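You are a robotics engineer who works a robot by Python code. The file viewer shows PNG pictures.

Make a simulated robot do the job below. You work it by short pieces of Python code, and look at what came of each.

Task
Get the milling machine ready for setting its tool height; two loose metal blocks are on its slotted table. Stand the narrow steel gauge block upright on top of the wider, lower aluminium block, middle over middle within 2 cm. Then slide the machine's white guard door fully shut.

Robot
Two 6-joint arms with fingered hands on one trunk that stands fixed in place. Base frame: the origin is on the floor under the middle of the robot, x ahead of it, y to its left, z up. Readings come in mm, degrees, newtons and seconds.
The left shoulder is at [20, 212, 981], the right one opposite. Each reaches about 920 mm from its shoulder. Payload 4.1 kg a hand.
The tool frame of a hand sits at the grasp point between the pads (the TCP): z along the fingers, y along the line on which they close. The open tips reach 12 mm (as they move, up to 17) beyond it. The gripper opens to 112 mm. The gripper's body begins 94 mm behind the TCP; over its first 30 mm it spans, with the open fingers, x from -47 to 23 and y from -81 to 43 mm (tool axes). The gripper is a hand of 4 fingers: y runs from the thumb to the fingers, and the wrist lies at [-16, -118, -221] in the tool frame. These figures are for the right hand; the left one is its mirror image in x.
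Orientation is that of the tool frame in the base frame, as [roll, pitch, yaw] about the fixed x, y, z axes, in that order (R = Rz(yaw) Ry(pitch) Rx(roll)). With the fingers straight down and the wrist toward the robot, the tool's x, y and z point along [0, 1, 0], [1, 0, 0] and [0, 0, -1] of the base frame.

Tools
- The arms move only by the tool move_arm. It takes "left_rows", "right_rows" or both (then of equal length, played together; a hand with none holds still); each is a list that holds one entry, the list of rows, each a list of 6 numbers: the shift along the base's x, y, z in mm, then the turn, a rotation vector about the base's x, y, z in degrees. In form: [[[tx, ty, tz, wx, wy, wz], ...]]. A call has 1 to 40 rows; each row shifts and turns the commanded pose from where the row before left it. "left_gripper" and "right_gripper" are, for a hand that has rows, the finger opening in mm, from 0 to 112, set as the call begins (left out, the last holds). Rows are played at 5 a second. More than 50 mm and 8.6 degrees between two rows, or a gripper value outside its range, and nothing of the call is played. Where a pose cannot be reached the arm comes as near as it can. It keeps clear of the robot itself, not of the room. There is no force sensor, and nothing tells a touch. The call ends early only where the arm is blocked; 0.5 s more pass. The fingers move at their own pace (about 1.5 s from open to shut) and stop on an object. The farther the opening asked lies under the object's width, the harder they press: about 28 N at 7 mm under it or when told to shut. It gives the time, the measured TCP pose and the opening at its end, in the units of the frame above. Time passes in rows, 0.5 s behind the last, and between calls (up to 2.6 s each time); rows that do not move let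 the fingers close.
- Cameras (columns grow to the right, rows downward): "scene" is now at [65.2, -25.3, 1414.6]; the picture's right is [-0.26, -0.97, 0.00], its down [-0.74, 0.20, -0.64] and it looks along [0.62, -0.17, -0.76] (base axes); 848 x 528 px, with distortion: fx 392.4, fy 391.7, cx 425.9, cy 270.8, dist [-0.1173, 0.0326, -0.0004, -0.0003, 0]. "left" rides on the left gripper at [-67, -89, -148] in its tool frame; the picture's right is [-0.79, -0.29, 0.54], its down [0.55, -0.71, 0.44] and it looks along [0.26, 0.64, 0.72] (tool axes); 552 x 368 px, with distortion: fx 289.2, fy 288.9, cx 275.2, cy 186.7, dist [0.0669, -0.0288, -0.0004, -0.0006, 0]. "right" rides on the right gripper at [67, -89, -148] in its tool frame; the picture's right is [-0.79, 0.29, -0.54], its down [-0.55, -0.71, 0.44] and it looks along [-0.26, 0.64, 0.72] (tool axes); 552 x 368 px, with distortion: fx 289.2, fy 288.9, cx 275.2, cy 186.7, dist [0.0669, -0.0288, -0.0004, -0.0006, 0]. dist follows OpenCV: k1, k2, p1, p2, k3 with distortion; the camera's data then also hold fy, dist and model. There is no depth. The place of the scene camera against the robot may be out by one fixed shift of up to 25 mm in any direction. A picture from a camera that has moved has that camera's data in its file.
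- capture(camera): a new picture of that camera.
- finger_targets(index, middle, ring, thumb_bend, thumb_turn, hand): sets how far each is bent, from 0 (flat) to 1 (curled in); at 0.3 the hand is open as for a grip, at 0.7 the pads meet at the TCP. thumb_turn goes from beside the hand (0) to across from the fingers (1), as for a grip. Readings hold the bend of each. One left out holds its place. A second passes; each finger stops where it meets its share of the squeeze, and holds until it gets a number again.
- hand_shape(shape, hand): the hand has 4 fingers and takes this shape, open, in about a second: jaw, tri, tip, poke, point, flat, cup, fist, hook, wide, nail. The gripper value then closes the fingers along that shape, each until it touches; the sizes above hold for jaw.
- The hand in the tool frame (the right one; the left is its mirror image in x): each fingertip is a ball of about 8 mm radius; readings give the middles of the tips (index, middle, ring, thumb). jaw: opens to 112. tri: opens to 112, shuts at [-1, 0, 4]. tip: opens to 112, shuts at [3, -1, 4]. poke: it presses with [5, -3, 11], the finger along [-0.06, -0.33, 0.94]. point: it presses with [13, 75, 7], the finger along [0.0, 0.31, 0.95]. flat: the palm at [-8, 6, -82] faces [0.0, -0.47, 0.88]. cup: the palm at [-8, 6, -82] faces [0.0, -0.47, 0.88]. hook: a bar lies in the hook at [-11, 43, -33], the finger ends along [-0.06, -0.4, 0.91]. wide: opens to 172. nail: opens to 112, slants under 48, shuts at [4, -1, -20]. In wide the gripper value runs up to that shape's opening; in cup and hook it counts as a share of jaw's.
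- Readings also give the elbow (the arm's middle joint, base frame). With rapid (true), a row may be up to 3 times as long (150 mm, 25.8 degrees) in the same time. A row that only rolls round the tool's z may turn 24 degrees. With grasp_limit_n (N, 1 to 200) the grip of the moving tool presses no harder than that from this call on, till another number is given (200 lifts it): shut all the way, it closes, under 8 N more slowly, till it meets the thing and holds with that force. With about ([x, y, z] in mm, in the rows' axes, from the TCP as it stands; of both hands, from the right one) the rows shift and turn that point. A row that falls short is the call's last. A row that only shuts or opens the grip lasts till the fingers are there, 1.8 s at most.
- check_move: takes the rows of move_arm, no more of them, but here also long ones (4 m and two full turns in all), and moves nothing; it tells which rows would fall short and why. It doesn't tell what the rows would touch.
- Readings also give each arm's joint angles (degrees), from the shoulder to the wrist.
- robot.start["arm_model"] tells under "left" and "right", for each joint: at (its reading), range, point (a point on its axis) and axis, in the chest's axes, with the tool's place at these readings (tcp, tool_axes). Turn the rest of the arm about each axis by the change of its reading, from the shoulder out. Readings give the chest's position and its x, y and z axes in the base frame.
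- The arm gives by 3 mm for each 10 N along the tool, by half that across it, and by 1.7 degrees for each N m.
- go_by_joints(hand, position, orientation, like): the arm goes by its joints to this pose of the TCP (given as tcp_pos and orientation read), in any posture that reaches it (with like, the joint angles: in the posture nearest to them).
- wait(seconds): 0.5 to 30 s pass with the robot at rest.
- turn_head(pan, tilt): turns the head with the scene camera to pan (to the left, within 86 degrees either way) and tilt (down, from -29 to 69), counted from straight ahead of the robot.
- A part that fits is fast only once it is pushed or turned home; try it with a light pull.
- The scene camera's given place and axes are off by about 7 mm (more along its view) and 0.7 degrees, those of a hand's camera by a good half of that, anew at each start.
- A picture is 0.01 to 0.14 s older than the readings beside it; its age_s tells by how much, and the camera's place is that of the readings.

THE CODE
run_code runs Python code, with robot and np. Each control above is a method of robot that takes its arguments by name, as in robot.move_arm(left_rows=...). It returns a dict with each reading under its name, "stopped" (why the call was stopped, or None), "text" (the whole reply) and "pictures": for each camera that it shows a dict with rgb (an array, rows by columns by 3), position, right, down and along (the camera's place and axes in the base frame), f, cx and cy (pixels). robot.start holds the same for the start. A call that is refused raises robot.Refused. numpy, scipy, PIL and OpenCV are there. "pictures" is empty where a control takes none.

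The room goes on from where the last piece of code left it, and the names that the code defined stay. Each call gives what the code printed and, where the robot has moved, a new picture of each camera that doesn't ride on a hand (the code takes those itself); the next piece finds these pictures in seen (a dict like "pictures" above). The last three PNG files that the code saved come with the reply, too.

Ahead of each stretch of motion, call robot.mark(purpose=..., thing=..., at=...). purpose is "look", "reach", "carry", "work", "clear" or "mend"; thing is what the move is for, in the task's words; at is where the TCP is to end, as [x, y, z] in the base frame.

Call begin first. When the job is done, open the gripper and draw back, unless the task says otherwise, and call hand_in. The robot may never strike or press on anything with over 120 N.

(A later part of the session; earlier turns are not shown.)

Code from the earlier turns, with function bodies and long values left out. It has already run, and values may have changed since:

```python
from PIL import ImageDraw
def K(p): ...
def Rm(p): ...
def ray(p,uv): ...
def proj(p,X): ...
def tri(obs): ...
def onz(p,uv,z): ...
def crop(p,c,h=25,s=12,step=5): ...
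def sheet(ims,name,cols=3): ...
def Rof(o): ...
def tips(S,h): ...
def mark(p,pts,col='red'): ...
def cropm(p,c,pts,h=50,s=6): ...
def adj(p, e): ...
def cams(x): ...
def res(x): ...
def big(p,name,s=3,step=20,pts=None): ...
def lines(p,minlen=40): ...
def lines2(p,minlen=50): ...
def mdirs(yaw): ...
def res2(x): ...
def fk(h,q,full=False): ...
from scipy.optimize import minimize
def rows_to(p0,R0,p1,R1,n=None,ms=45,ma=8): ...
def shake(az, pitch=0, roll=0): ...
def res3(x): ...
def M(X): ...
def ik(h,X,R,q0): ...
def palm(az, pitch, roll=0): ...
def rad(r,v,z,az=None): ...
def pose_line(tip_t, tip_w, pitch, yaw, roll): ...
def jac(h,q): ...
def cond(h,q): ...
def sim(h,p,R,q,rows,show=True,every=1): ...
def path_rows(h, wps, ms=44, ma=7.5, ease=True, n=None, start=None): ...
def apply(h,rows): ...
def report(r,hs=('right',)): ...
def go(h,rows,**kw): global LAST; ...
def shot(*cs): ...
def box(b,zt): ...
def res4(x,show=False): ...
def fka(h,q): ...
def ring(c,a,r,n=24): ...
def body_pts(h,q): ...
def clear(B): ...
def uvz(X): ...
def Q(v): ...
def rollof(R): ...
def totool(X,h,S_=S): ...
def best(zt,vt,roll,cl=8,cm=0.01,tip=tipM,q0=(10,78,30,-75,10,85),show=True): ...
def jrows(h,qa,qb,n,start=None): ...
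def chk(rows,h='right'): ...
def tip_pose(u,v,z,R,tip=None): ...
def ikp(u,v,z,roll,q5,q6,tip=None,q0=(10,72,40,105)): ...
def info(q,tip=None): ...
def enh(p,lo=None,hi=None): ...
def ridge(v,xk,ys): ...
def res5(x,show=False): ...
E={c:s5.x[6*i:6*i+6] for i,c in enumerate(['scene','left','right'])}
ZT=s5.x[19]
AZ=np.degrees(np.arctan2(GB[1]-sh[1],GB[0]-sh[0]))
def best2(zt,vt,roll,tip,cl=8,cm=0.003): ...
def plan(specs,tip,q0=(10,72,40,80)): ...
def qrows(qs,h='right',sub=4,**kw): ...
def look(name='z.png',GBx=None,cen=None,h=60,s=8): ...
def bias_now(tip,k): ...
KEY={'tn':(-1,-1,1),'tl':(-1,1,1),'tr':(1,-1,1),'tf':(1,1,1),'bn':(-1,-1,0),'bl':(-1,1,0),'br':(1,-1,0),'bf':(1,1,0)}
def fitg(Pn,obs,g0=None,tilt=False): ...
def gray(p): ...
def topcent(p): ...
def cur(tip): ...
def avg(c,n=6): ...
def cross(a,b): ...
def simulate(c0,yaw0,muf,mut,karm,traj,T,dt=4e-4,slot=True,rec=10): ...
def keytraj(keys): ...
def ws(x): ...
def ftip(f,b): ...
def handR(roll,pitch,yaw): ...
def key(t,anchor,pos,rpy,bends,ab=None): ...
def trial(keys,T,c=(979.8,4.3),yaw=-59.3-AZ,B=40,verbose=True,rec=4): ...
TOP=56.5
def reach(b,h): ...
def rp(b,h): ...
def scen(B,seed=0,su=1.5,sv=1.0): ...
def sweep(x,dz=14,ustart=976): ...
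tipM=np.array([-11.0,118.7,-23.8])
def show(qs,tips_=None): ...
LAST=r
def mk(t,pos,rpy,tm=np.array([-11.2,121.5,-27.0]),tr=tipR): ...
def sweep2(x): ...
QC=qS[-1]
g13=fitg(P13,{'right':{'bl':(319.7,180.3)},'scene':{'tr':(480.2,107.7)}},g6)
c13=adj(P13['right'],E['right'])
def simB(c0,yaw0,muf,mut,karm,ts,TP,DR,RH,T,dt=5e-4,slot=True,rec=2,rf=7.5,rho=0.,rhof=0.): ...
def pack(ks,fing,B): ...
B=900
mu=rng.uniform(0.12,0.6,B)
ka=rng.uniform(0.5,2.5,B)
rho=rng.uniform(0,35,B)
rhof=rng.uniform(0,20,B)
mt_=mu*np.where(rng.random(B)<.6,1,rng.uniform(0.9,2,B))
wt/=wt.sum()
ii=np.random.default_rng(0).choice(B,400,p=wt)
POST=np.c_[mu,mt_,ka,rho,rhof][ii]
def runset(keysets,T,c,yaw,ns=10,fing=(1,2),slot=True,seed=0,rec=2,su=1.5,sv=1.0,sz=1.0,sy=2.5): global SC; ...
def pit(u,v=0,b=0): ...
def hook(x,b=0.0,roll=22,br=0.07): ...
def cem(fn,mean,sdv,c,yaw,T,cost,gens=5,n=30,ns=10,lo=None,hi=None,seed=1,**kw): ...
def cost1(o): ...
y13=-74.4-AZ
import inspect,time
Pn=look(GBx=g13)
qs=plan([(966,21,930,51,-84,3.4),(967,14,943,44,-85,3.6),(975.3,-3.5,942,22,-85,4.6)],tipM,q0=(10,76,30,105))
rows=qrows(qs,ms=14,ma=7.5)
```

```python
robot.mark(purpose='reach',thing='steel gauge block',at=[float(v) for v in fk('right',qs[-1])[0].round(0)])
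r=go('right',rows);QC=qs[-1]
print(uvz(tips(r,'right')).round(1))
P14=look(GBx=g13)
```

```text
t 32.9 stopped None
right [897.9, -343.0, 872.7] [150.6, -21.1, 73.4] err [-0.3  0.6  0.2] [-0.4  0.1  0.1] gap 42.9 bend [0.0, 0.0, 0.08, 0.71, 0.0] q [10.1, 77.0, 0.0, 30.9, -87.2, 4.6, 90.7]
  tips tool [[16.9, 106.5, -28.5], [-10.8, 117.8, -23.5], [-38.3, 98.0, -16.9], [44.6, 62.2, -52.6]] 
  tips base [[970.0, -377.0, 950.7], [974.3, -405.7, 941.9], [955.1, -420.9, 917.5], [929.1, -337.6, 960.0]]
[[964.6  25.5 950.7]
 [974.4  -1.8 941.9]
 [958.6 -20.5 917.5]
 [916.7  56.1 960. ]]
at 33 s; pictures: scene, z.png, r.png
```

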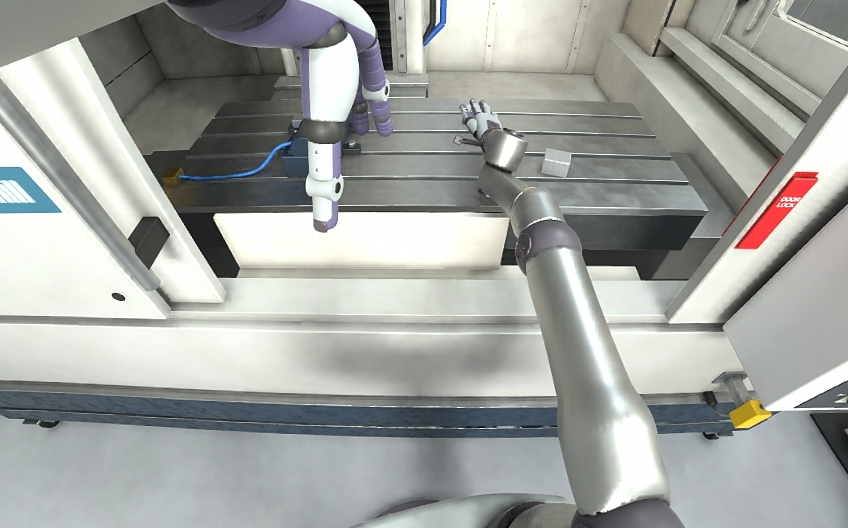

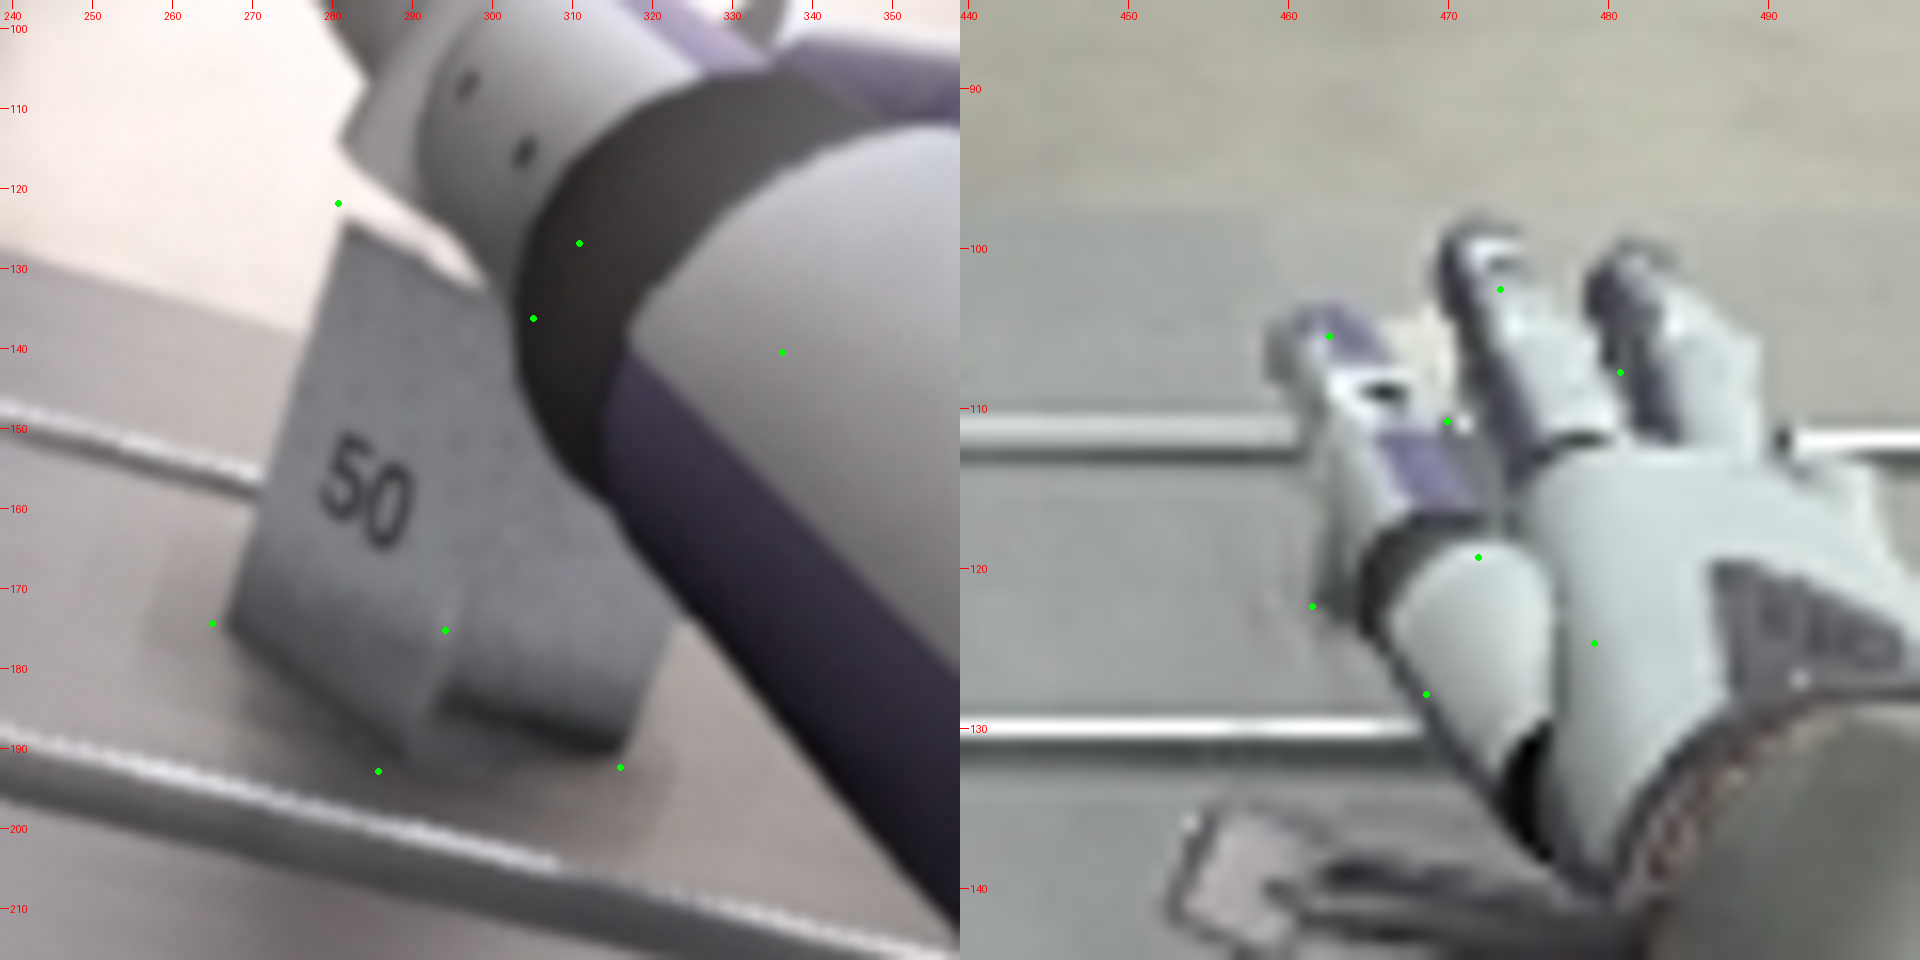

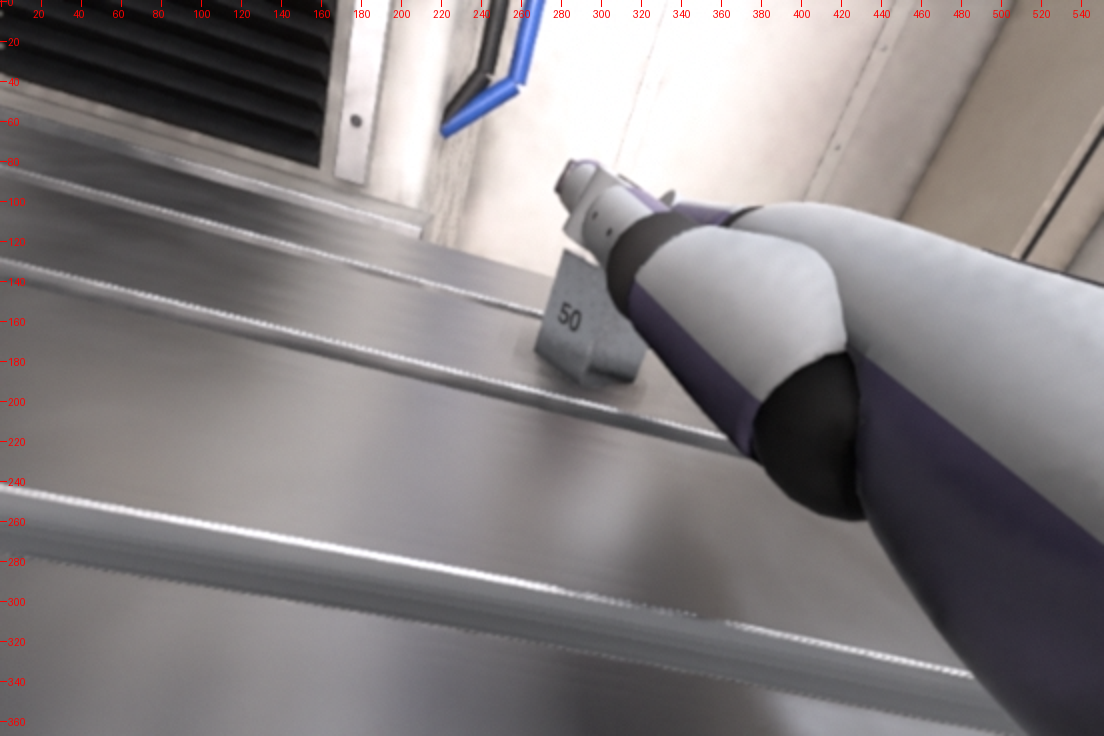

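```python
print(KEY)
g14=fitg(P14,{'right':{'tl':(281.5,123.3),'bl':(266.3,175),'bn':(289.5,192.3),'br':(316.5,190.7)},'scene':{'bl':(461.8,123.2)}},g13)
print(c13,y13,TOP,g14)
```

```text
{'tn': (-1, -1, 1), 'tl': (-1, 1, 1), 'tr': (1, -1, 1), 'tf': (1, 1, 1), 'bn': (-1, -1, 0), 'bl': (-1, 1, 0), 'br': (1, -1, 0), 'bf': (1, 1, 0)}
fit [ 983.  -384.8  -68.9] uv [978.9  20.4] mach [1049.8 -110.8] res [ 0.2 -1.1 -0.5 -0.3  0.1  0.8  0.4  0.1  0.  -0.8]
    {'tn': [955.0, 25.9, 932.2], 'tl': [984.1, 44.4, 932.2], 'tr': [973.7, -3.6, 932.2], 'tf': [1002.8, 14.9, 932.2]}
{'position': array([ 778.07810637, -244.85065912, 1028.72685555]), 'right': array([-0.42063743, -0.88292643, -0.2085743 ]), 'down': array([-0.38977139,  0.38339284, -0.83728957]), 'along': array([ 0.8192866 , -0.27082995, -0.50547605]), 'f': 289.2, 'cx': 275.2, 'cy': 186.7, 'fy': 288.9, 'dist': array([ 0.0669, -0.0288, -0.0004, -0.0006,  0.    ]), 'model': 'radial', 'age_s': 0.052, 'rgb': array([[[13, 14, 14],
        [15, 15, 16],
        [18, 19, 20],
        ...,
        [98, 93, 87],
        [95, 90, 84],
        [94, 90, 84]],

       [[22, 22, 22],
        [24, 24, 25],
        [26, 26, 27],
        ...,
        [88, 82, 77],
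        [87, 81, 77],
        [86, 81, 75]],

       [[28, 26, 28],
        [28, 27, 29],
        [30, 29, 30],
        ...,
        [83, 78, 74],
        [84, 78, 73],
        [84, 79, 74]],

       ...,

       [[74, 74, 78],
        [73, 73, 77],
        [73, 72, 76],
        ...,
        [51, 47, 59],
        [51, 48, 60],
        [52, 50, 60]],

       [[72, 73, 77],
        [73, 73, 77],
        [73, 72, 76],
        ...,
        [52, 48, 60],
        [52, 48, 60],
        [52, 49, 61]],

       [[72, 72, 76],
        [73, 73, 77],
        [73, 73, 77],
        ...,
        [52, 49, 60],
        [53, 50, 61],
        [51, 49, 59]]], shape=(368, 552, 3), dtype=uint8)} -63.0334412210491 56.5 [ 983.02635337 -384.82158738  -68.93509364   35.           34.5          49.7       ]
at 33 s; pictures: none, as the robot has not moved
```

```python
c14=uvz([*g14[:2],0])[:2];y14=g14[2]-AZ;print(c14,y14,reach(0,53))
m_,b_=cem(hook,[-5,8.5,40,12,38,10,38,10],[2.5,3,15,4,12,3,12,3],c14,y14,1.6,cost1,gens=4,n=30,ns=10,lo=[-14,2,-10,3,0,3,0,3],hi=[6,16,80,20,80,20,80,20])
```

```text
[978.90446249  20.40619698] -57.568534858559445 975.0817939123776
0 13 -0.8 -6.6 [-6.7  6.9 21.  14.1 24.3  7.8 42.3 11.2] [ -9.9  21.9 -10.7   1. ] -0.5 2.2
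1 32 -6.1 -7.9 [-7.7  6.3 47.8 15.8 39.9 10.8 30.1  9.4] [-11.9  17.6 -20.4   1.2] 0.2 4.1
2 50 -8.1 -9.5 [-6.3  7.8 22.5 17.2 45.3  9.8 37.1 13.3] [-14.4  25.5 -12.9   2.4] -1.6 5.7
3 66 -8.6 -9.0 [-8.8  6.7 41.6 15.3 38.5 14.5 40.1 12.3] [-13.6  23.5 -31.7   0.7] -0.4 1.5
at 33 s; pictures: none, as the robot has not moved
```

```python
def hook2(x,b=0.0,br=0.07):
    v0,dz,l0,a1,l1,a2,l2,a3,l3,dz2,roll=x;Rr=reach(b,53)+0.6
    P_=[np.array([np.sqrt(Rr**2-v0**2),v0]),np.array([np.sqrt(Rr**2-(v0+l0)**2),v0+l0])]
    for a,l in ((a1,l1),(a2,l2),(a3,l3)): P_.append(P_[-1]+l*np.array([-np.sin(np.radians(a)),np.cos(np.radians(a))]))
    K_=lambda t,p,z:key(t,'m',[*p,z],(roll,pit(*p,b),-2+np.degrees(p[1]/970)),(0,b,br))
    return [K_(0,P_[0],TOP+1.5),K_(0.2,P_[0],TOP-dz),K_(0.4,P_[1],TOP-dz),K_(0.75,P_[2],TOP-dz),K_(1.1,P_[3],TOP-dz2),K_(1.45,P_[4],TOP-dz2)]
m2,b2=cem(hook2,[-9,7,5,40,12,40,13,42,13,7,20],[2.5,2,3,12,3,10,3,10,3,3,5],c14,y14,1.6,cost1,gens=5,n=30,ns=12,lo=[-16,2,0,-10,3,0,3,0,3,2,5],hi=[6,16,16,80,20,80,20,80,20,20,35])
```

```text
0 19 76.2 2.1 [-12.8   2.1   6.9  70.6   9.   27.5  14.8  33.6  11.5   6.   22.7] [-1.2  6.  -6.   1.3] 1.7 9.6
1 35 78.1 -3.1 [-12.8   4.8   4.9  67.8  10.8  26.2   9.3  51.9  16.4   7.7  20.7] [ -5.4   9.5 -16.3   1.1] 0.3 5.8
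2 50 77.3 -4.2 [-11.9   4.8   3.7  62.1  11.6  47.9  11.3  34.3   9.5   6.6  29.2] [ -8.1  11.8 -22.3   1.5] 0.2 7.3
3 64 36.9 -2.9 [-8.   6.6  4.5 76.1 10.8 39.4  9.2 26.6  7.7  8.5 24.5] [-6.2  9.9 -8.7  2.1] 0.1 7.5
4 79 -1.8 -2.0 [-7.8  9.7  8.1 80.   9.3 44.2 10.6 21.4  9.3 12.9 21.1] [-4.7 13.5 -9.2  2.6] 1.6 6.1
at 33 s; pictures: none, as the robot has not moved
```

```python
cands=[m_,b_,[-6.3,7.8,22.5,17.2,45.3,9.8,37.1,13.3],[-7,8,40,15,40,12,40,12],[-6,9,45,15,38,10,39,10],[-7.5,7,35,15,40,12,40,12]]
o=runset([hook(x) for x in cands],1.6,c14,y14,ns=60,seed=3,rec=8)
D=o[-1]-o[0]
for i,x in enumerate(cands):
    print(np.round(x,1),'du',np.percentile(D[i,:,0],[0,10,50,90,100]).round(1),'dv',np.median(D[i,:,1]).round(1),'tilt',np.percentile(o[-1][i,:,3],[50,90,100]).round(1))
print(POST.mean(0),POST.std(0))
for i in (1,3):
    print(np.corrcoef(np.c_[SC,D[i,:,0]].T)[-1].round(2))
    print(np.median(o[:,i],1).round(1))
```

```text
[-8.2  6.7 40.3 14.6 39.2 12.5 33.9 11.9] du [-29.7 -18.1 -11.2  -2.4   1.2] dv 23.8 tilt [  0.3  44.6 180. ]
[-8.8  6.7 41.6 15.3 38.5 14.5 40.1 12.3] du [-30.2 -21.9 -12.7  -1.1   0.8] dv 23.8 tilt [  0.3  56.7 180. ]
[-6.3  7.8 22.5 17.2 45.3  9.8 37.1 13.3] du [-29.6 -19.3 -12.5  -3.1   3.4] dv 27.7 tilt [  1.   17.2 180. ]
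[-7  8 40 15 40 12 40 12] du [-28.7 -20.3 -12.3  -0.4   1.7] dv 23.1 tilt [  0.7   7.8 180. ]
[-6  9 45 15 38 10 39 10] du [-29.2 -19.9 -13.4   1.3   2.8] dv 20.5 tilt [  1.3   5.7 180. ]
[-7.5  7.  35.  15.  40.  12.  40.  12. ] du [-30.2 -19.4 -11.6  -3.6   1.5] dv 24.1 tilt [  0.5  25.4 180. ]
[ 0.37401686  0.39255194  1.42487729 14.95992829  7.77055036] [0.10396552 0.11882876 0.50508568 6.78480978 5.1435031 ]
[ 0.25 -0.06 -0.39  0.39 -0.21 -0.43 -0.1   1.  ]
[[978.7  20.4 -57.8   0.    0.    0.    0.    0.    0.   23.3 -18.1]
 [978.7  20.8 -57.9   0.2   0.   -0.7   1.1   2.8   0.   24.3 -18.5]
 [976.6  25.  -62.9   0.3   0.   -1.6   0.9   2.1   0.   24.3 -18.3]
 [974.1  29.5 -68.6   0.3   0.   -1.5   0.7   1.8   0.   24.5 -17.7]
 [972.   33.6 -74.3   0.3   0.   -1.4   0.6   1.7   0.   24.6 -17. ]
 [970.   37.5 -79.6   0.3   0.   -1.1   0.4   1.4   0.   24.5 -16.4]
 [967.9  40.9 -85.3   0.3   0.   -0.9   0.3   1.2   0.   24.5 -15.8]
 [966.1  44.1 -90.5   0.3   0.   -0.9   0.1   0.7   0.   24.4 -15.4]
 [965.9  44.3 -90.6   0.3  -0.   -0.8   0.1   1.1   0.   24.5 -15.4]]
[ 0.33 -0.28 -0.11  0.42 -0.22 -0.3  -0.13  1.  ]
[[978.7  20.4 -57.8   0.    0.    0.    0.    0.    0.   21.7 -17.1]
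 [978.7  20.5 -57.8   0.4   0.   -1.    3.6   6.2   0.   23.  -17.2]
 [976.6  24.  -61.6   0.6   0.2  -2.2   3.7   5.2   0.   23.  -17.1]
 [974.   28.9 -66.3   0.6   0.1  -2.    3.    4.    0.   23.  -17. ]
 [972.1  32.6 -69.2   0.6   0.   -1.8   2.5   3.2   0.   22.7 -16.7]
 [970.   36.9 -72.1   0.7   0.   -1.8   1.9   2.4   0.   22.9 -16.3]
 [968.1  40.6 -76.4   0.7   0.   -1.2   0.5   1.5   0.   23.  -16.1]
 [966.   43.9 -80.7   0.7   0.   -1.1   0.3   0.9   0.   22.9 -15.6]
 [966.   43.9 -81.2   0.7  -0.   -1.    0.2   1.3   0.   22.6 -15.6]]
at 33 s; pictures: none, as the robot has not moved
```

```python
qs=plan([(975.2,-7.8,938,22,-83,5.0),(973.2,-7.8,922.5,22,-74,7.5),(968.8,-2.4,922.5,21,-79,9.5),(964.3,3,922.5,20,-84,11.5)],tipM,q0=(10,76,30,90));show(qs)
for q in qs: print(clear(body_pts('right',q)))
rows=qrows(qs,ms=9,ma=4);print(len(rows),np.round(rows,1));print(chk(rows))
```

```text
0.0 tip [975.2  -7.8 938. ] [ 10.   77.6   0.   29.9 -83.    5.   87. ] rpy [22.   9.5 -1. ] wrist [671.  -3. 989.] clr [10.1 20.2] c 0.0
0.0 tip [973.2  -7.8 922.5] [  9.   78.5   0.   28.8 -74.    7.5  78.8] rpy [22.  11.2 -1.9] wrist [671.   2. 983.] clr [ 9.4 18.5] c -0.004
0.0 tip [968.8  -2.4 922.5] [  8.4  75.6   0.   34.  -79.    9.5  83.8] rpy [21.  13.5 -2.7] wrist [669.  11. 995.] clr [18.7 23.9] c 0.008
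0.0 tip [964.3   3.  922.5] [  7.7  73.8   0.   37.7 -84.   11.5  88.9] rpy [20.  15.  -3.7] wrist [ 667.   22. 1002.] clr [24.2 25.1] c 0.02
   ring [958.7 -25.3 912.8] index [967.   19.4 948.2]
   ring [955.7 -25.  897.8] index [965.7  19.5 932.9]
   ring [950.1 -19.8 898.8] index [962.   25.1 932.8]
   ring [944.8 -14.5 899.6] index [958.2  30.8 932.5]
(np.float64(10.080149590237852), np.float64(20.23784304948926))
(np.float64(9.377229171847944), np.float64(18.490636520720273))
(np.float64(18.734764170282574), np.float64(23.86913643894705))
(np.float64(24.220483744481612), np.float64(25.14678017928167))
6 [[-0.6 -2.9 -3.   0.   0.2 -0.3]
 [-1.5  0.  -7.2  0.2  0.9 -0.6]
 [-2.1  2.1 -6.1  0.2  1.1 -0.4]
 [-4.7  5.5  2.5 -0.4  2.1 -0.5]
 [-3.   4.7  1.1 -0.4  1.2 -0.6]
 [-1.4  2.2  0.7 -0.2  0.5 -0.3]]
every row is in reach
right fingertips at the last pose, as now bent (base frame): [[963.0, -369.0, 932.0], [965.0, -398.0, 922.0], [943.0, -411.0, 901.0], [926.0, -326.0, 944.0]]
at 33 s; pictures: scene
```

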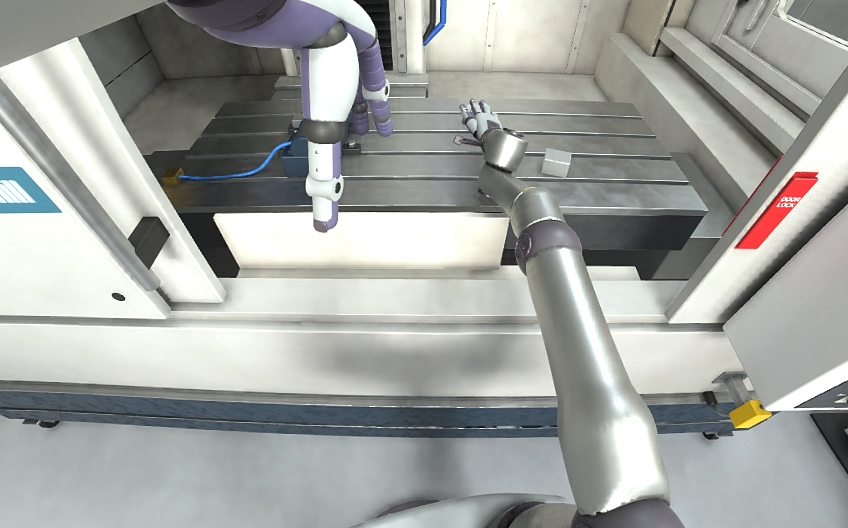

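```python
qAll=qs
robot.mark(purpose='work',thing='steel gauge block: draw it within reach',at=[float(v) for v in fk('right',qs[-1])[0].round(0)])
rows=qrows(qs[:2],ms=8,ma=4,n=3,ease=False);print(np.round(rows,1))
r=go('right',rows);QC=qs[1]
print(uvz(tips(r,'right')).round(1))
P15=look(GBx=g14)
```

```text
[[-0.9 -3.5 -4.7  0.1  0.3 -0.5]
 [-1.3  0.7 -6.   0.2  0.8 -0.5]
 [-1.4  1.3 -5.9  0.2  0.8 -0.3]]
t 33.9 stopped None
right [896.0, -346.1, 858.1] [152.3, -21.2, 71.1] err [ 1.4 -0.9  2.1] [-0.3 -0.2 -0.3] gap 43.0 bend [0.0, 0.01, 0.08, 0.71, 0.0] q [10.1, 77.7, 0.0, 30.9, -86.9, 6.3, 91.3]
  tips tool [[17.1, 108.4, -30.0], [-9.7, 116.4, -21.2], [-38.3, 98.0, -16.9], [44.6, 62.2, -52.6]] 
  tips base [[969.8, -383.9, 936.0], [972.7, -409.8, 922.5], [952.0, -426.1, 900.7], [929.6, -342.5, 944.6]]
[[965.7  18.7 936. ]
 [973.7  -6.1 922.5]
 [956.6 -26.2 900.7]
 [918.2  51.4 944.6]]
at 34 s; pictures: scene, z.png, r.png
```

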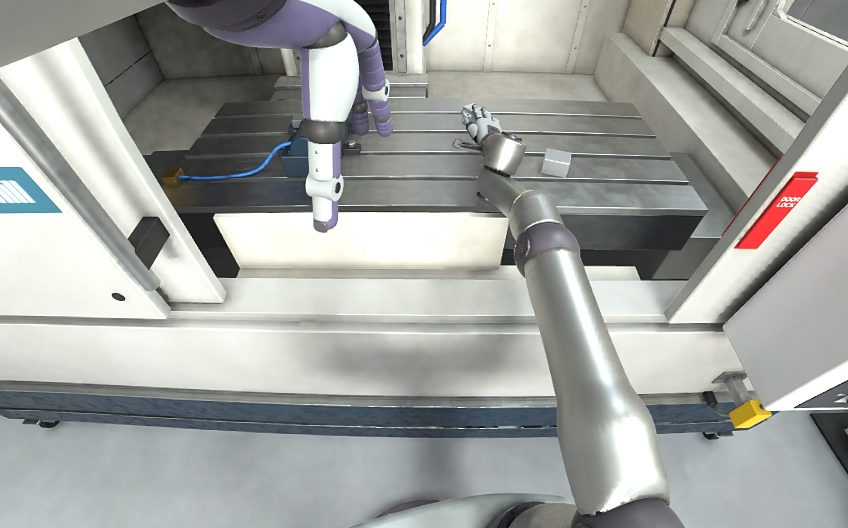

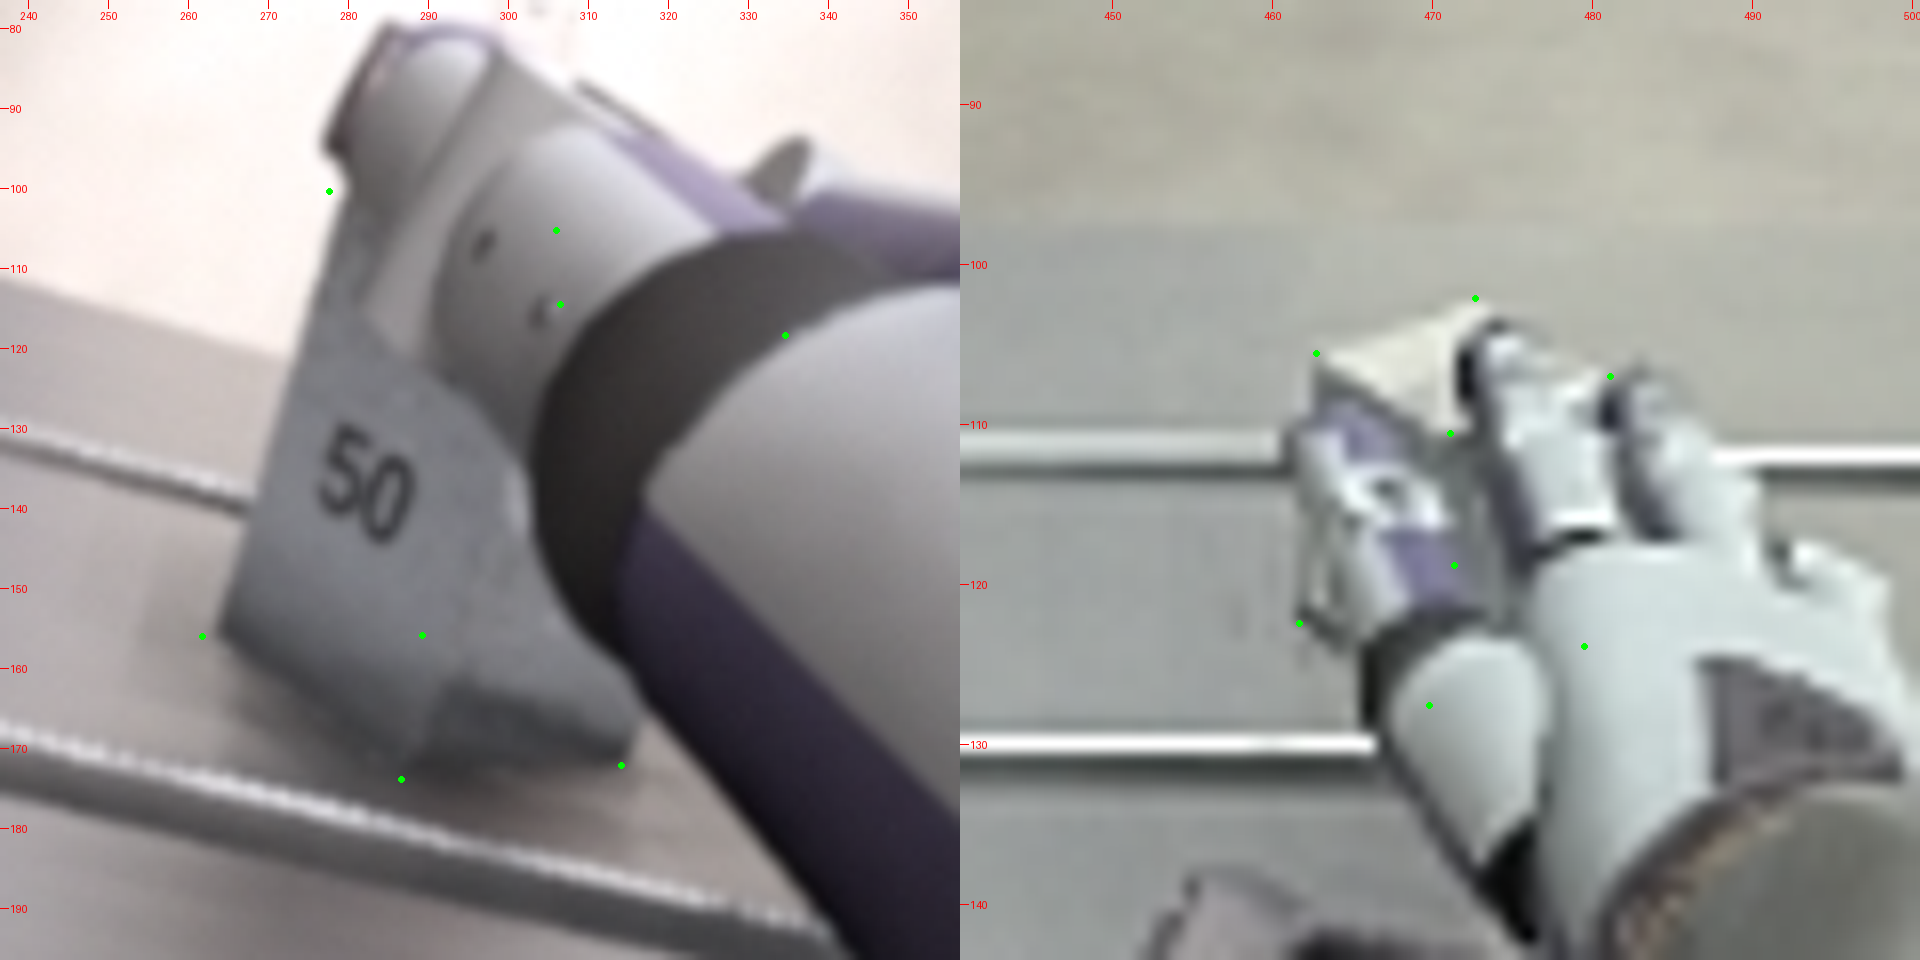

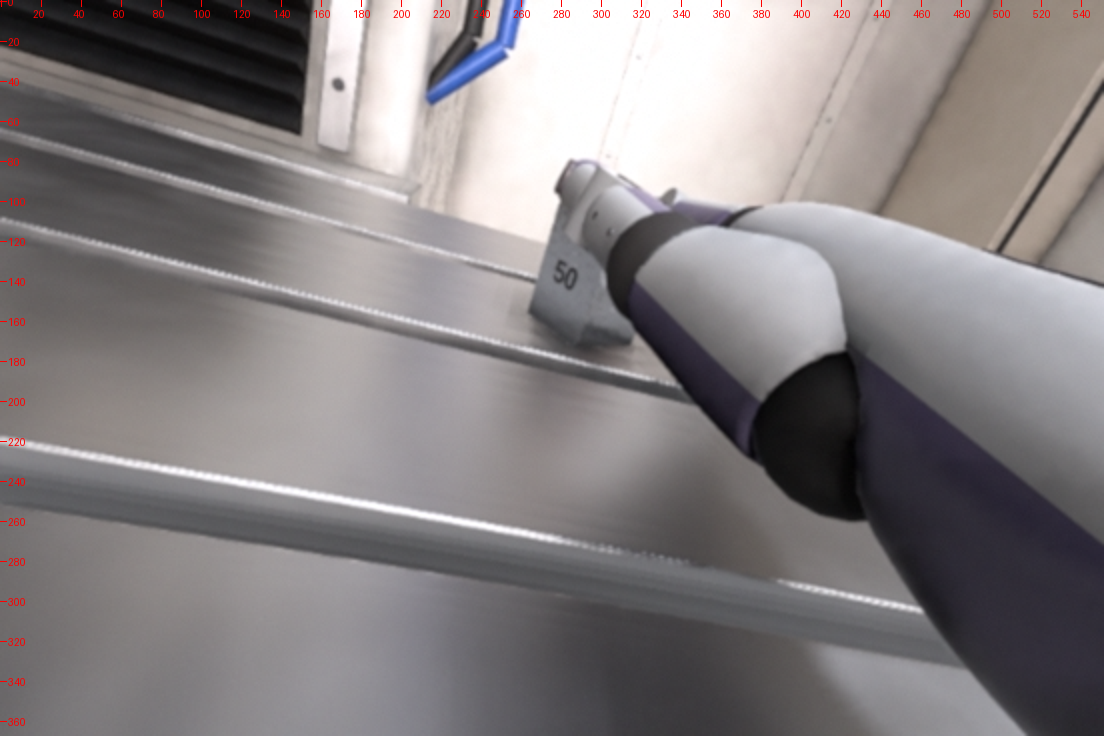

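```python
A=avg('scene',12);Al=avg('left',12)
T=tips(LAST,'right');Bp=np.array(list(box(g14,ZT).values()))
cs_=adj(A,E['scene']);cl_=adj(Al,E['left'])
pts_=np.vstack([Bp[1::2],T[:3]])
sheet([cropm(A,proj(cs_,Bp).mean(0),proj(cs_,pts_),20,24),cropm(Al,proj(cl_,Bp).mean(0),proj(cl_,pts_),20,24)],'z.png',2)
print(proj(cs_,pts_).round(1),proj(cl_,pts_).round(1))
g15=fitg(P15,{'right':{'tl':(279.5,101.3),'bl':(263.5,155.8),'bn':(288,173.5),'br':(314.7,171.3)},'scene':{'tl':(462.8,106),'tf':(472.8,102.3)}},g14)
```

```text
[[471.2 110.6]
 [462.8 105.6]
 [481.2 107. ]
 [472.7 102.1]
 [473.4 107.3]
 [481.8 110.4]
 [489.4 120.8]] [[275.5  58.6]
 [266.7  60.5]
 [279.7  49.3]
 [270.8  51.4]
 [274.9  54.7]
 [282.   51.2]
 [293.2  53.3]]
fit [ 984.3 -386.5  -68.2] uv [980.5  19. ] mach [1051.5 -112. ] res [-0.5 -0.7 -0.4  0.1  0.3  0.1  0.5  0.3  0.4 -0.6  0.3 -0.4]
    {'tn': [956.5, 24.2, 932.2], 'tl': [985.3, 43.1, 932.2], 'tr': [975.6, -5.1, 932.2], 'tf': [1004.5, 13.8, 932.2]}
at 34 s; pictures: z.png
```

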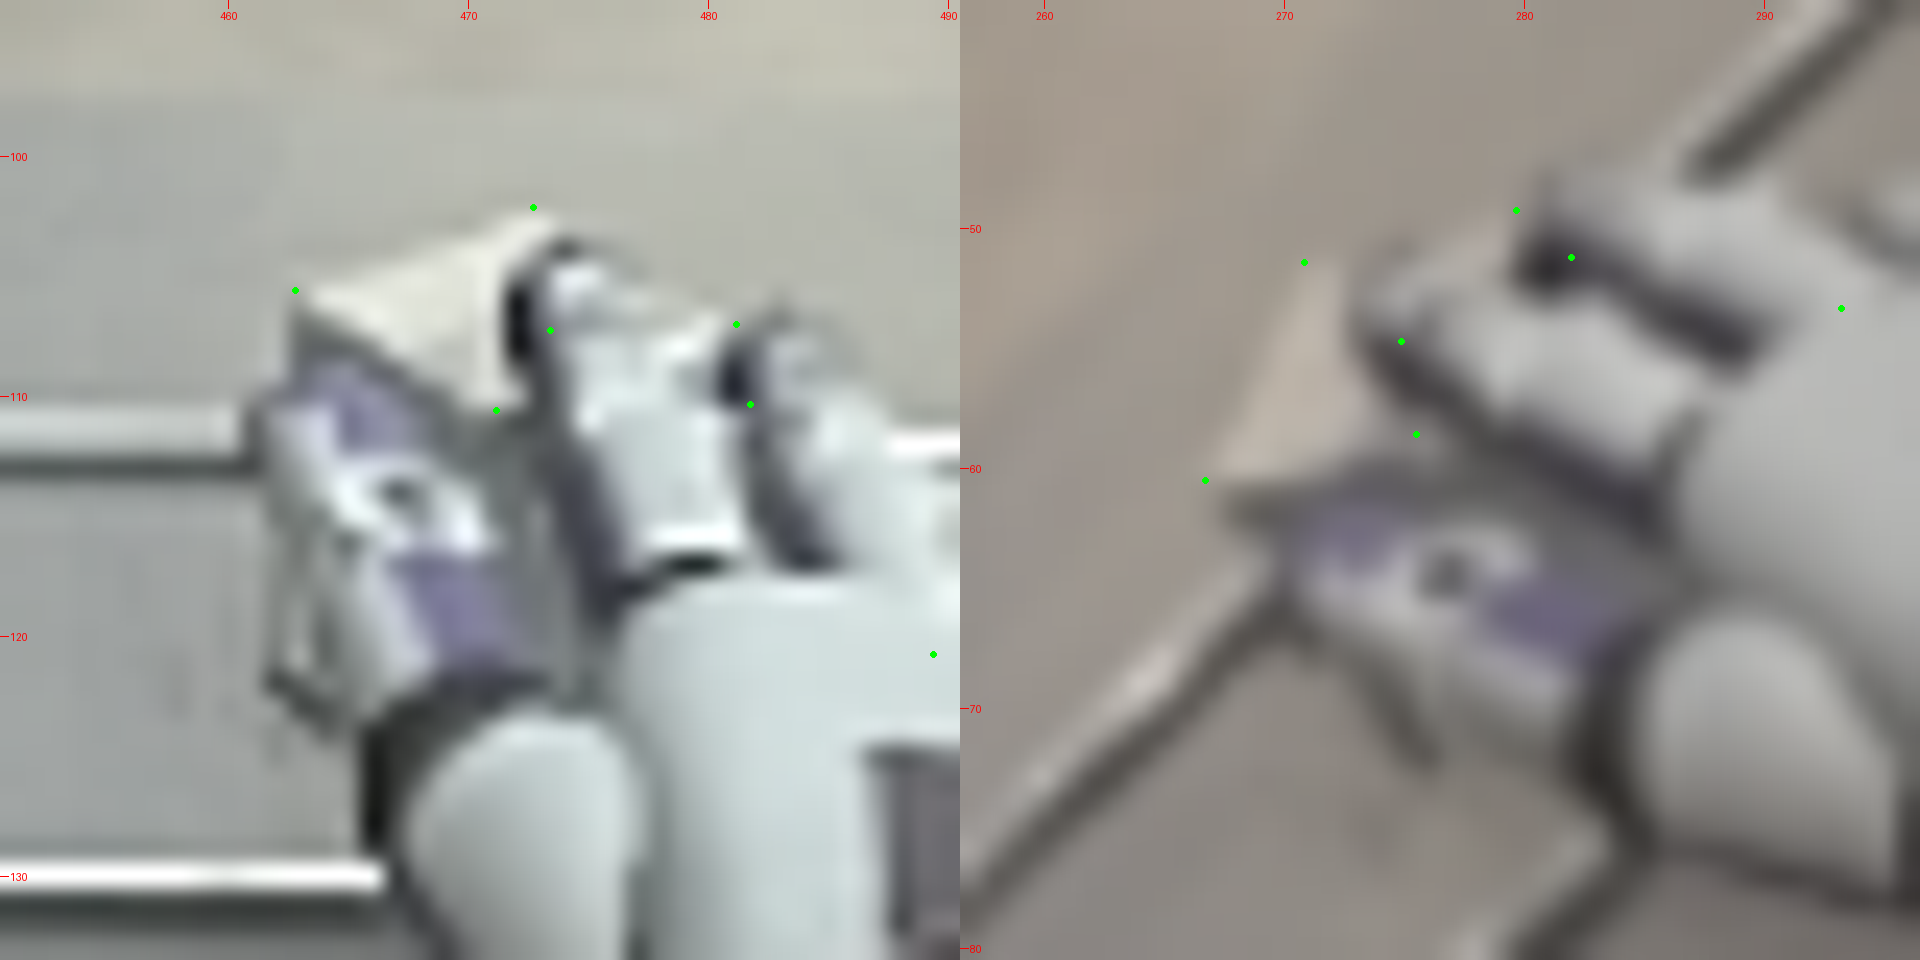

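```python
for nm_,cam_,px,off in (('scene',cs_,[(462.8,106),(473,102.3),(470.8,110.5)],(0.8,-1.2)),('left',cl_,[(266.8,60.5),(271.3,51.3)],(0,-1))):
    print(nm_,[uvz(onz(cam_,np.array(p_)-off,928.)).round(1).tolist() for p_ in px])
def maxreach(v,z,roll,clr=5,q0=None,tip=tipM):
    q0=QC if q0 is None else q0
    def Q_(w): return np.array([w[0],w[1],0,w[2],w[3],w[4],w[5]])
    def T_(w):
        x,R=fk('right',Q_(w));return uvz(x+R@tip),R
    cons=[{'type':'eq','fun':lambda w:np.r_[T_(w)[0][1:]-[v,z],rollof(T_(w)[1])[0]-roll]},{'type':'ineq','fun':lambda w:np.array(clear(body_pts('right',Q_(w))))-clr}]
    o=minimize(lambda w:-T_(w)[0][0],np.array(q0)[[0,1,3,4,5,6]],constraints=cons,method='SLSQP',bounds=[(-129,129),(-84,118),(24,147),(-140,-30),(-80,80),(-172,172)],options={'maxiter':200})
    return Q_(o.x),-o.fun
for z in (922.5,926,930):
    for clr in (9,5,2):
        q,u=maxreach(-8,z,15,clr);print(z,clr,round(u,1),end=' ');info(q,tipM)
print(robot.start['arm_model']['right']['range'])
```

```text
scene [[983.3, 46.4, 928.0], [1003.4, 16.0, 928.0], [957.1, 28.4, 928.0]]
left [[987.6, 45.3, 928.0], [1005.3, 14.8, 928.0]]
922.5 9 974.3 tip [974.3  -8.  922.5] [  9.   80.7   0.   24.  -62.6   7.7  59.6] rpy [15.   9.6 -0.2] wrist [670.  -7. 974.] clr [ 9.  13.9] c -0.013
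922.5 5 974.9 tip [974.9  -8.  922.5] [  9.3  80.9   0.   24.2 -66.2   7.3  63.2] rpy [15.   9.4 -0.4] wrist [670.  -7. 973.] clr [ 5.  10.5] c -0.012
922.5 2 975.3 tip [975.3  -8.  922.5] [  9.6  81.1   0.   24.2 -68.4   6.7  65.3] rpy [15.   9.1 -0.3] wrist [671.  -7. 971.] clr [2.  7.9] c -0.011
926 9 974.8 tip [974.8  -8.  926. ] [  9.1  80.7   0.   24.  -64.5   7.5  61.5] rpy [15.   9.2 -0.3] wrist [670.  -7. 976.] clr [ 9.  13.9] c -0.013
926 5 975.4 tip [975.4  -8.  926. ] [  9.4  80.9   0.   24.1 -67.8   6.8  64.7] rpy [15.   8.9 -0.3] wrist [671.  -7. 974.] clr [ 5.  10.5] c -0.012
926 2 975.8 tip [975.8  -8.  926. ] [  9.7  81.1   0.   24.  -68.4   5.9  65. ] rpy [15.   8.4  0.1] wrist [671.  -9. 971.] clr [2.  7.8] c -0.012
930 9 975.4 tip [975.4  -8.  930. ] [  9.2  80.6   0.   24.2 -67.    7.1  63.9] rpy [15.   8.8 -0.3] wrist [671.  -7. 977.] clr [ 9. 14.] c -0.012
930 5 976.0 tip [976.  -8. 930.] [  9.6  80.9   0.   24.  -68.2   6.   64.9] rpy [15.   8.2  0.1] wrist [671.  -9. 974.] clr [ 5.  10.4] c -0.012
930 2 976.3 tip [976.3  -8.  930. ] [  9.9  81.    0.   24.  -70.6   5.6  67.1] rpy [15.   8.   0.1] wrist [671.  -9. 973.] clr [2.  8.2] c -0.011
[[-129.0, 129.0], [-84.0, 118.0], [0.0, 0.0], [2.0, 147.0], [-164.0, 164.0], [-115.0, 115.0], [-172.0, 172.0]]
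at 34 s; pictures: none, as the robot has not moved
```

```python
Ar=avg('right',8)
Tl=tips(LAST,'left');cl0=adj(Al,E['left']);cr0=adj(Ar,E['right'])
def circ(p,cam,c,h,s,T,r=7.5):
    im=crop(p,c,h,s,10);d=ImageDraw.Draw(im);x0=int(c[0]-h);y0=int(c[1]-h)
    for t_ in T:
        u,v=proj(cam,t_)[0];rr=cam['f']*r/((t_-cam['position'])@cam['along'])*s;x=(u-x0+.5)*s;y=(v-y0+.5)*s;d.ellipse([x-rr,y-rr,x+rr,y+rr],outline='lime')
    return im
pl2=proj(cl0,Tl);print(pl2)
sheet([circ(A,cs_,proj(cs_,Tl[3])[0]-[0,20],40,12,Tl),circ(A,cs_,proj(cs_,Tl[1])[0]-[0,15],40,12,Tl),circ(Al,cl0,pl2[0]+[0,10],60,8,Tl),circ(Ar,cr0,(305,105),40,12,T)],'z.png',2)
big(Al,'l.png',2)
```

```text
[[264.17276003 168.69658916]
 [240.57398944 184.6226715 ]
 [214.63476857 199.17486792]
 [311.8490621  360.71145838]]
at 34 s; pictures: z.png, l.png
```

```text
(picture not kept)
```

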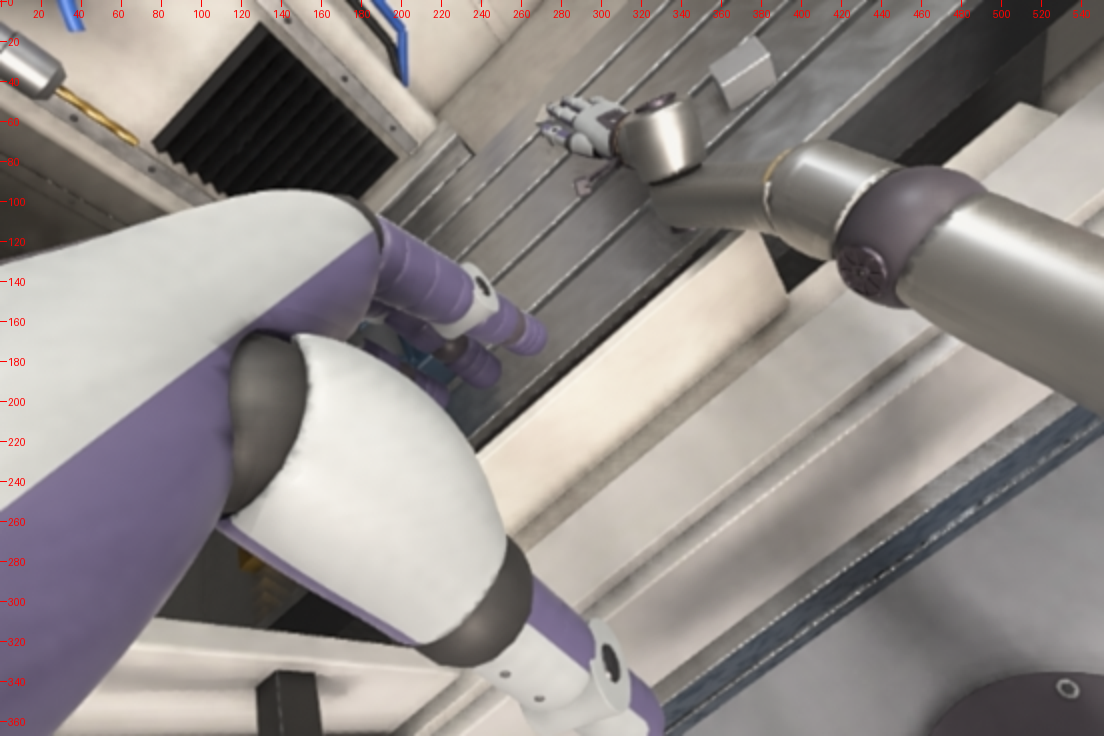

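```python
cN=np.array([980.5,22.]);yN=-57.5
def rcorner(o):
    a=np.radians(o[...,2]);return np.hypot(o[...,0]+17.5*np.cos(a)+17.25*np.sin(a),o[...,1]+17.5*np.sin(a)-17.25*np.cos(a))
def cost2(o):
    dc=np.hypot(o[-1][...,0],o[-1][...,1])-np.hypot(o[0][...,0],o[0][...,1]);dr=rcorner(o[-1])-rcorner(o[0]);fall=o[-1][...,3]>33
    J=np.where(fall,40,0.5*dc+0.5*dr)+0.3*np.clip(o[-1][...,3]-15,0,18);return 0.75*J.mean(1)+0.25*np.percentile(J,90,axis=1)
def clipu(p): 
    p=np.array(p,float);r=np.hypot(*p[:2]);return np.r_[p[:2]*min(1,975.6/r),p[2:]]
def famC(x):
    u0,v0,dz,d1u,d1v,d2u,d2v,d3u,d3v=x;P_=np.cumsum([[u0,v0],[d1u,d1v],[d2u,d2v],[d3u,d3v]],0);P_=[clipu(p) for p in P_]
    K_=lambda t,p,z:key(t,'m',[*p,z],(0,pit(*p,0),-2+np.degrees(p[1]/970)),(0,0,0))
    return [K_(0,P_[0],TOP+1),K_(0.2,P_[0],TOP-dz),K_(0.55,P_[1],TOP-dz),K_(0.9,P_[2],TOP-dz),K_(1.25,P_[3],TOP-dz),K_(1.6,P_[3],TOP+8)]
o=runset([famC([962,26,12,0,8,0,8,0,8])],1.8,cN,yN,ns=4,fing=(1,));print(rcorner(o[0]),(o[-1]-o[0])[0,:,:4].round(1))
RS={}
for nm_,m0 in (('lat',[963,24,12,0,10,0,10,0,10]),('walk',[962,25,8,-12,-7,-3,14,6,14]),('edge',[967,9,12,-3,10,-3,10,-3,10])):
    print(nm_);RS[nm_]=cem(famC,m0,[3,4,3,4,4,4,4,4,4],cN,yN,1.8,cost2,gens=3,n=30,ns=10,lo=[950,-10,2,-25,-25,-25,-25,-25,-25],hi=[976,45,20,25,25,25,25,25,25],fing=(1,),sv=1.5)
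```

```text
[[973.13778002 974.92827736 975.01698103 974.74705128]] [[ 16.7 -20.6   3.4  37.1]
 [ 17.9 -18.9   2.1  37. ]
 [  0.8  -1.5  -0.   18.7]
 [  1.3  -2.3  -0.4  21.2]]
lat
0 17 4.3 -0.0 [964.6  19.7  17.5   8.1   5.7   1.5   7.3  -0.1   4.9] [ 0.   0.1 -0.2  4.6] 0.1 6.9
1 34 0.4 -0.0 [962.6  18.5  11.5   7.8   7.7   2.2   4.4   3.9   8. ] [-0.   0.1 -0.2  3.1] 0.0 6.8
2 50 -0.0 -0.0 [964.6  21.2  12.    7.7   5.8   2.3   5.9   2.5   5.8] [-0.   0.1 -0.2  4. ] 0.0 7.2
walk
0 16 4.5 0.3 [957.2  32.2   6.2 -18.2  -4.5  -4.4  15.3   4.6  13.8] [ 0.1 -0.2  0.6  1.6] 1.0 6.5
1 31 2.3 -0.0 [965.1  34.2   2.4 -12.   -1.4  -9.    9.7   7.7  15.8] [-0.   0.   0.   0.5] 0.0 1.4
2 44 1.2 -0.0 [962.   34.4   2.   -7.9  -2.8  -7.8  10.7   5.1  14.9] [-0.  -0.   0.   0.2] 0.0 0.9
edge
0 16 4.2 0.3 [972.6   5.1  11.1  -1.    7.4  -4.    7.7  -3.5   5.3] [ 0.2 -0.3 -0.1  5.7] 0.9 14.5
1 30 1.4 0.0 [969.    7.8   8.8   2.9   3.8  -6.2   7.8   2.3   2.6] [0.  0.1 0.  1.8] 0.0 5.9
2 43 0.1 -0.0 [972.5   8.2  11.7  -1.5   2.   -0.6  11.4  -2.6   1.6] [-0.   0.  -0.1  2.7] 0.3 7.7
at 34 s; pictures: none, as the robot has not moved
```

```python
def famF(x,rel=True):
    v0,dz,roll,bi,a1,a2,yw,dr=x;l=20
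    P_=[clipu([975.6,v0+4]),clipu([975.6,v0])]
    for a in (a1,a2): P_.append(clipu(P_[-1]+l*np.array([-np.sin(np.radians(a)),-np.cos(np.radians(a))])))
    K_=lambda t,p,z,rl:key(t,'m',[*p,z],(rl,10.,-1+yw),(bi,0,0))
    return [K_(0,P_[0],TOP+1,roll),K_(0.25,P_[1],TOP-dz,roll),K_(0.8,P_[2],TOP-dz,roll+dr/2),K_(1.35,P_[3],TOP-dz,roll+dr),K_(1.6,P_[3]+[-1,2],TOP+4,roll+dr)]
k_=famF([17,7,-10,0.1,20,20,0,0]);print(np.round(k_[1][1],1))
def startgap(x):
    t_=famF(x)[0][1][0];a=np.radians(yN);e1=np.array([np.cos(a),np.sin(a)]);return -(t_[:2]-cN)@e1-17.5-7.5
print(startgap([17,7,-10,0.1,20,20,0,0]))
def cost3(o):
    mx=lambda o_:np.hypot(o_[...,0],o_[...,1]+69)
    dc=np.hypot(o[-1][...,0],o[-1][...,1])-np.hypot(o[0][...,0],o[0][...,1]);dr=rcorner(o[-1])-rcorner(o[0]);fall=o[-1][...,3]>30
    J=np.where(fall,40,0.65*dc+0.35*dr)+0.4*np.clip(o[-1][...,3]-6,0,24);return 0.75*J.mean(1)+0.25*np.percentile(J,90,axis=1)
mF,bF=cem(famF,[17,7,-10,0.1,20,20,0,0],[3,2.5,8,0.025,8,8,1,4],cN,yN,1.8,cost3,gens=4,n=30,ns=10,lo=[0,1,-45,0,-5,-5,-3,-20],hi=[30,20,30,0.2,60,60,3,20],fing=(0,1),sv=1.5)
```

```text
[[957.9  39.4  23.5]
 [975.5  17.   49.5]
 [964.4 -11.1  52.4]]
5.20251733359968
0 19 13.5 -0.0 [19.9  1.  -9.7  0.1 28.9 21.3  0.5 -4.3] [-2.  -6.9 11.8  1.1] 0.2 6.7
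1 37 0.4 -0.4 [ 20.    5.5 -20.    0.1  17.6  27.6   0.3  -5. ] [ -5.7 -18.9  18.2  10.4] -3.0 22.3
2 54 0.3 -1.4 [ 17.1   5.1 -19.2   0.1   9.4  21.8  -2.7  -3.8] [ -5.2 -29.5  14.    6. ] -2.2 18.5
3 68 -0.8 -2.3 [ 20.4   6.7 -22.2   0.1  11.1  21.6  -0.9  -5.1] [ -6.6 -28.2  16.5   4.7] -3.1 15.9
at 34 s; pictures: none, as the robot has not moved
```

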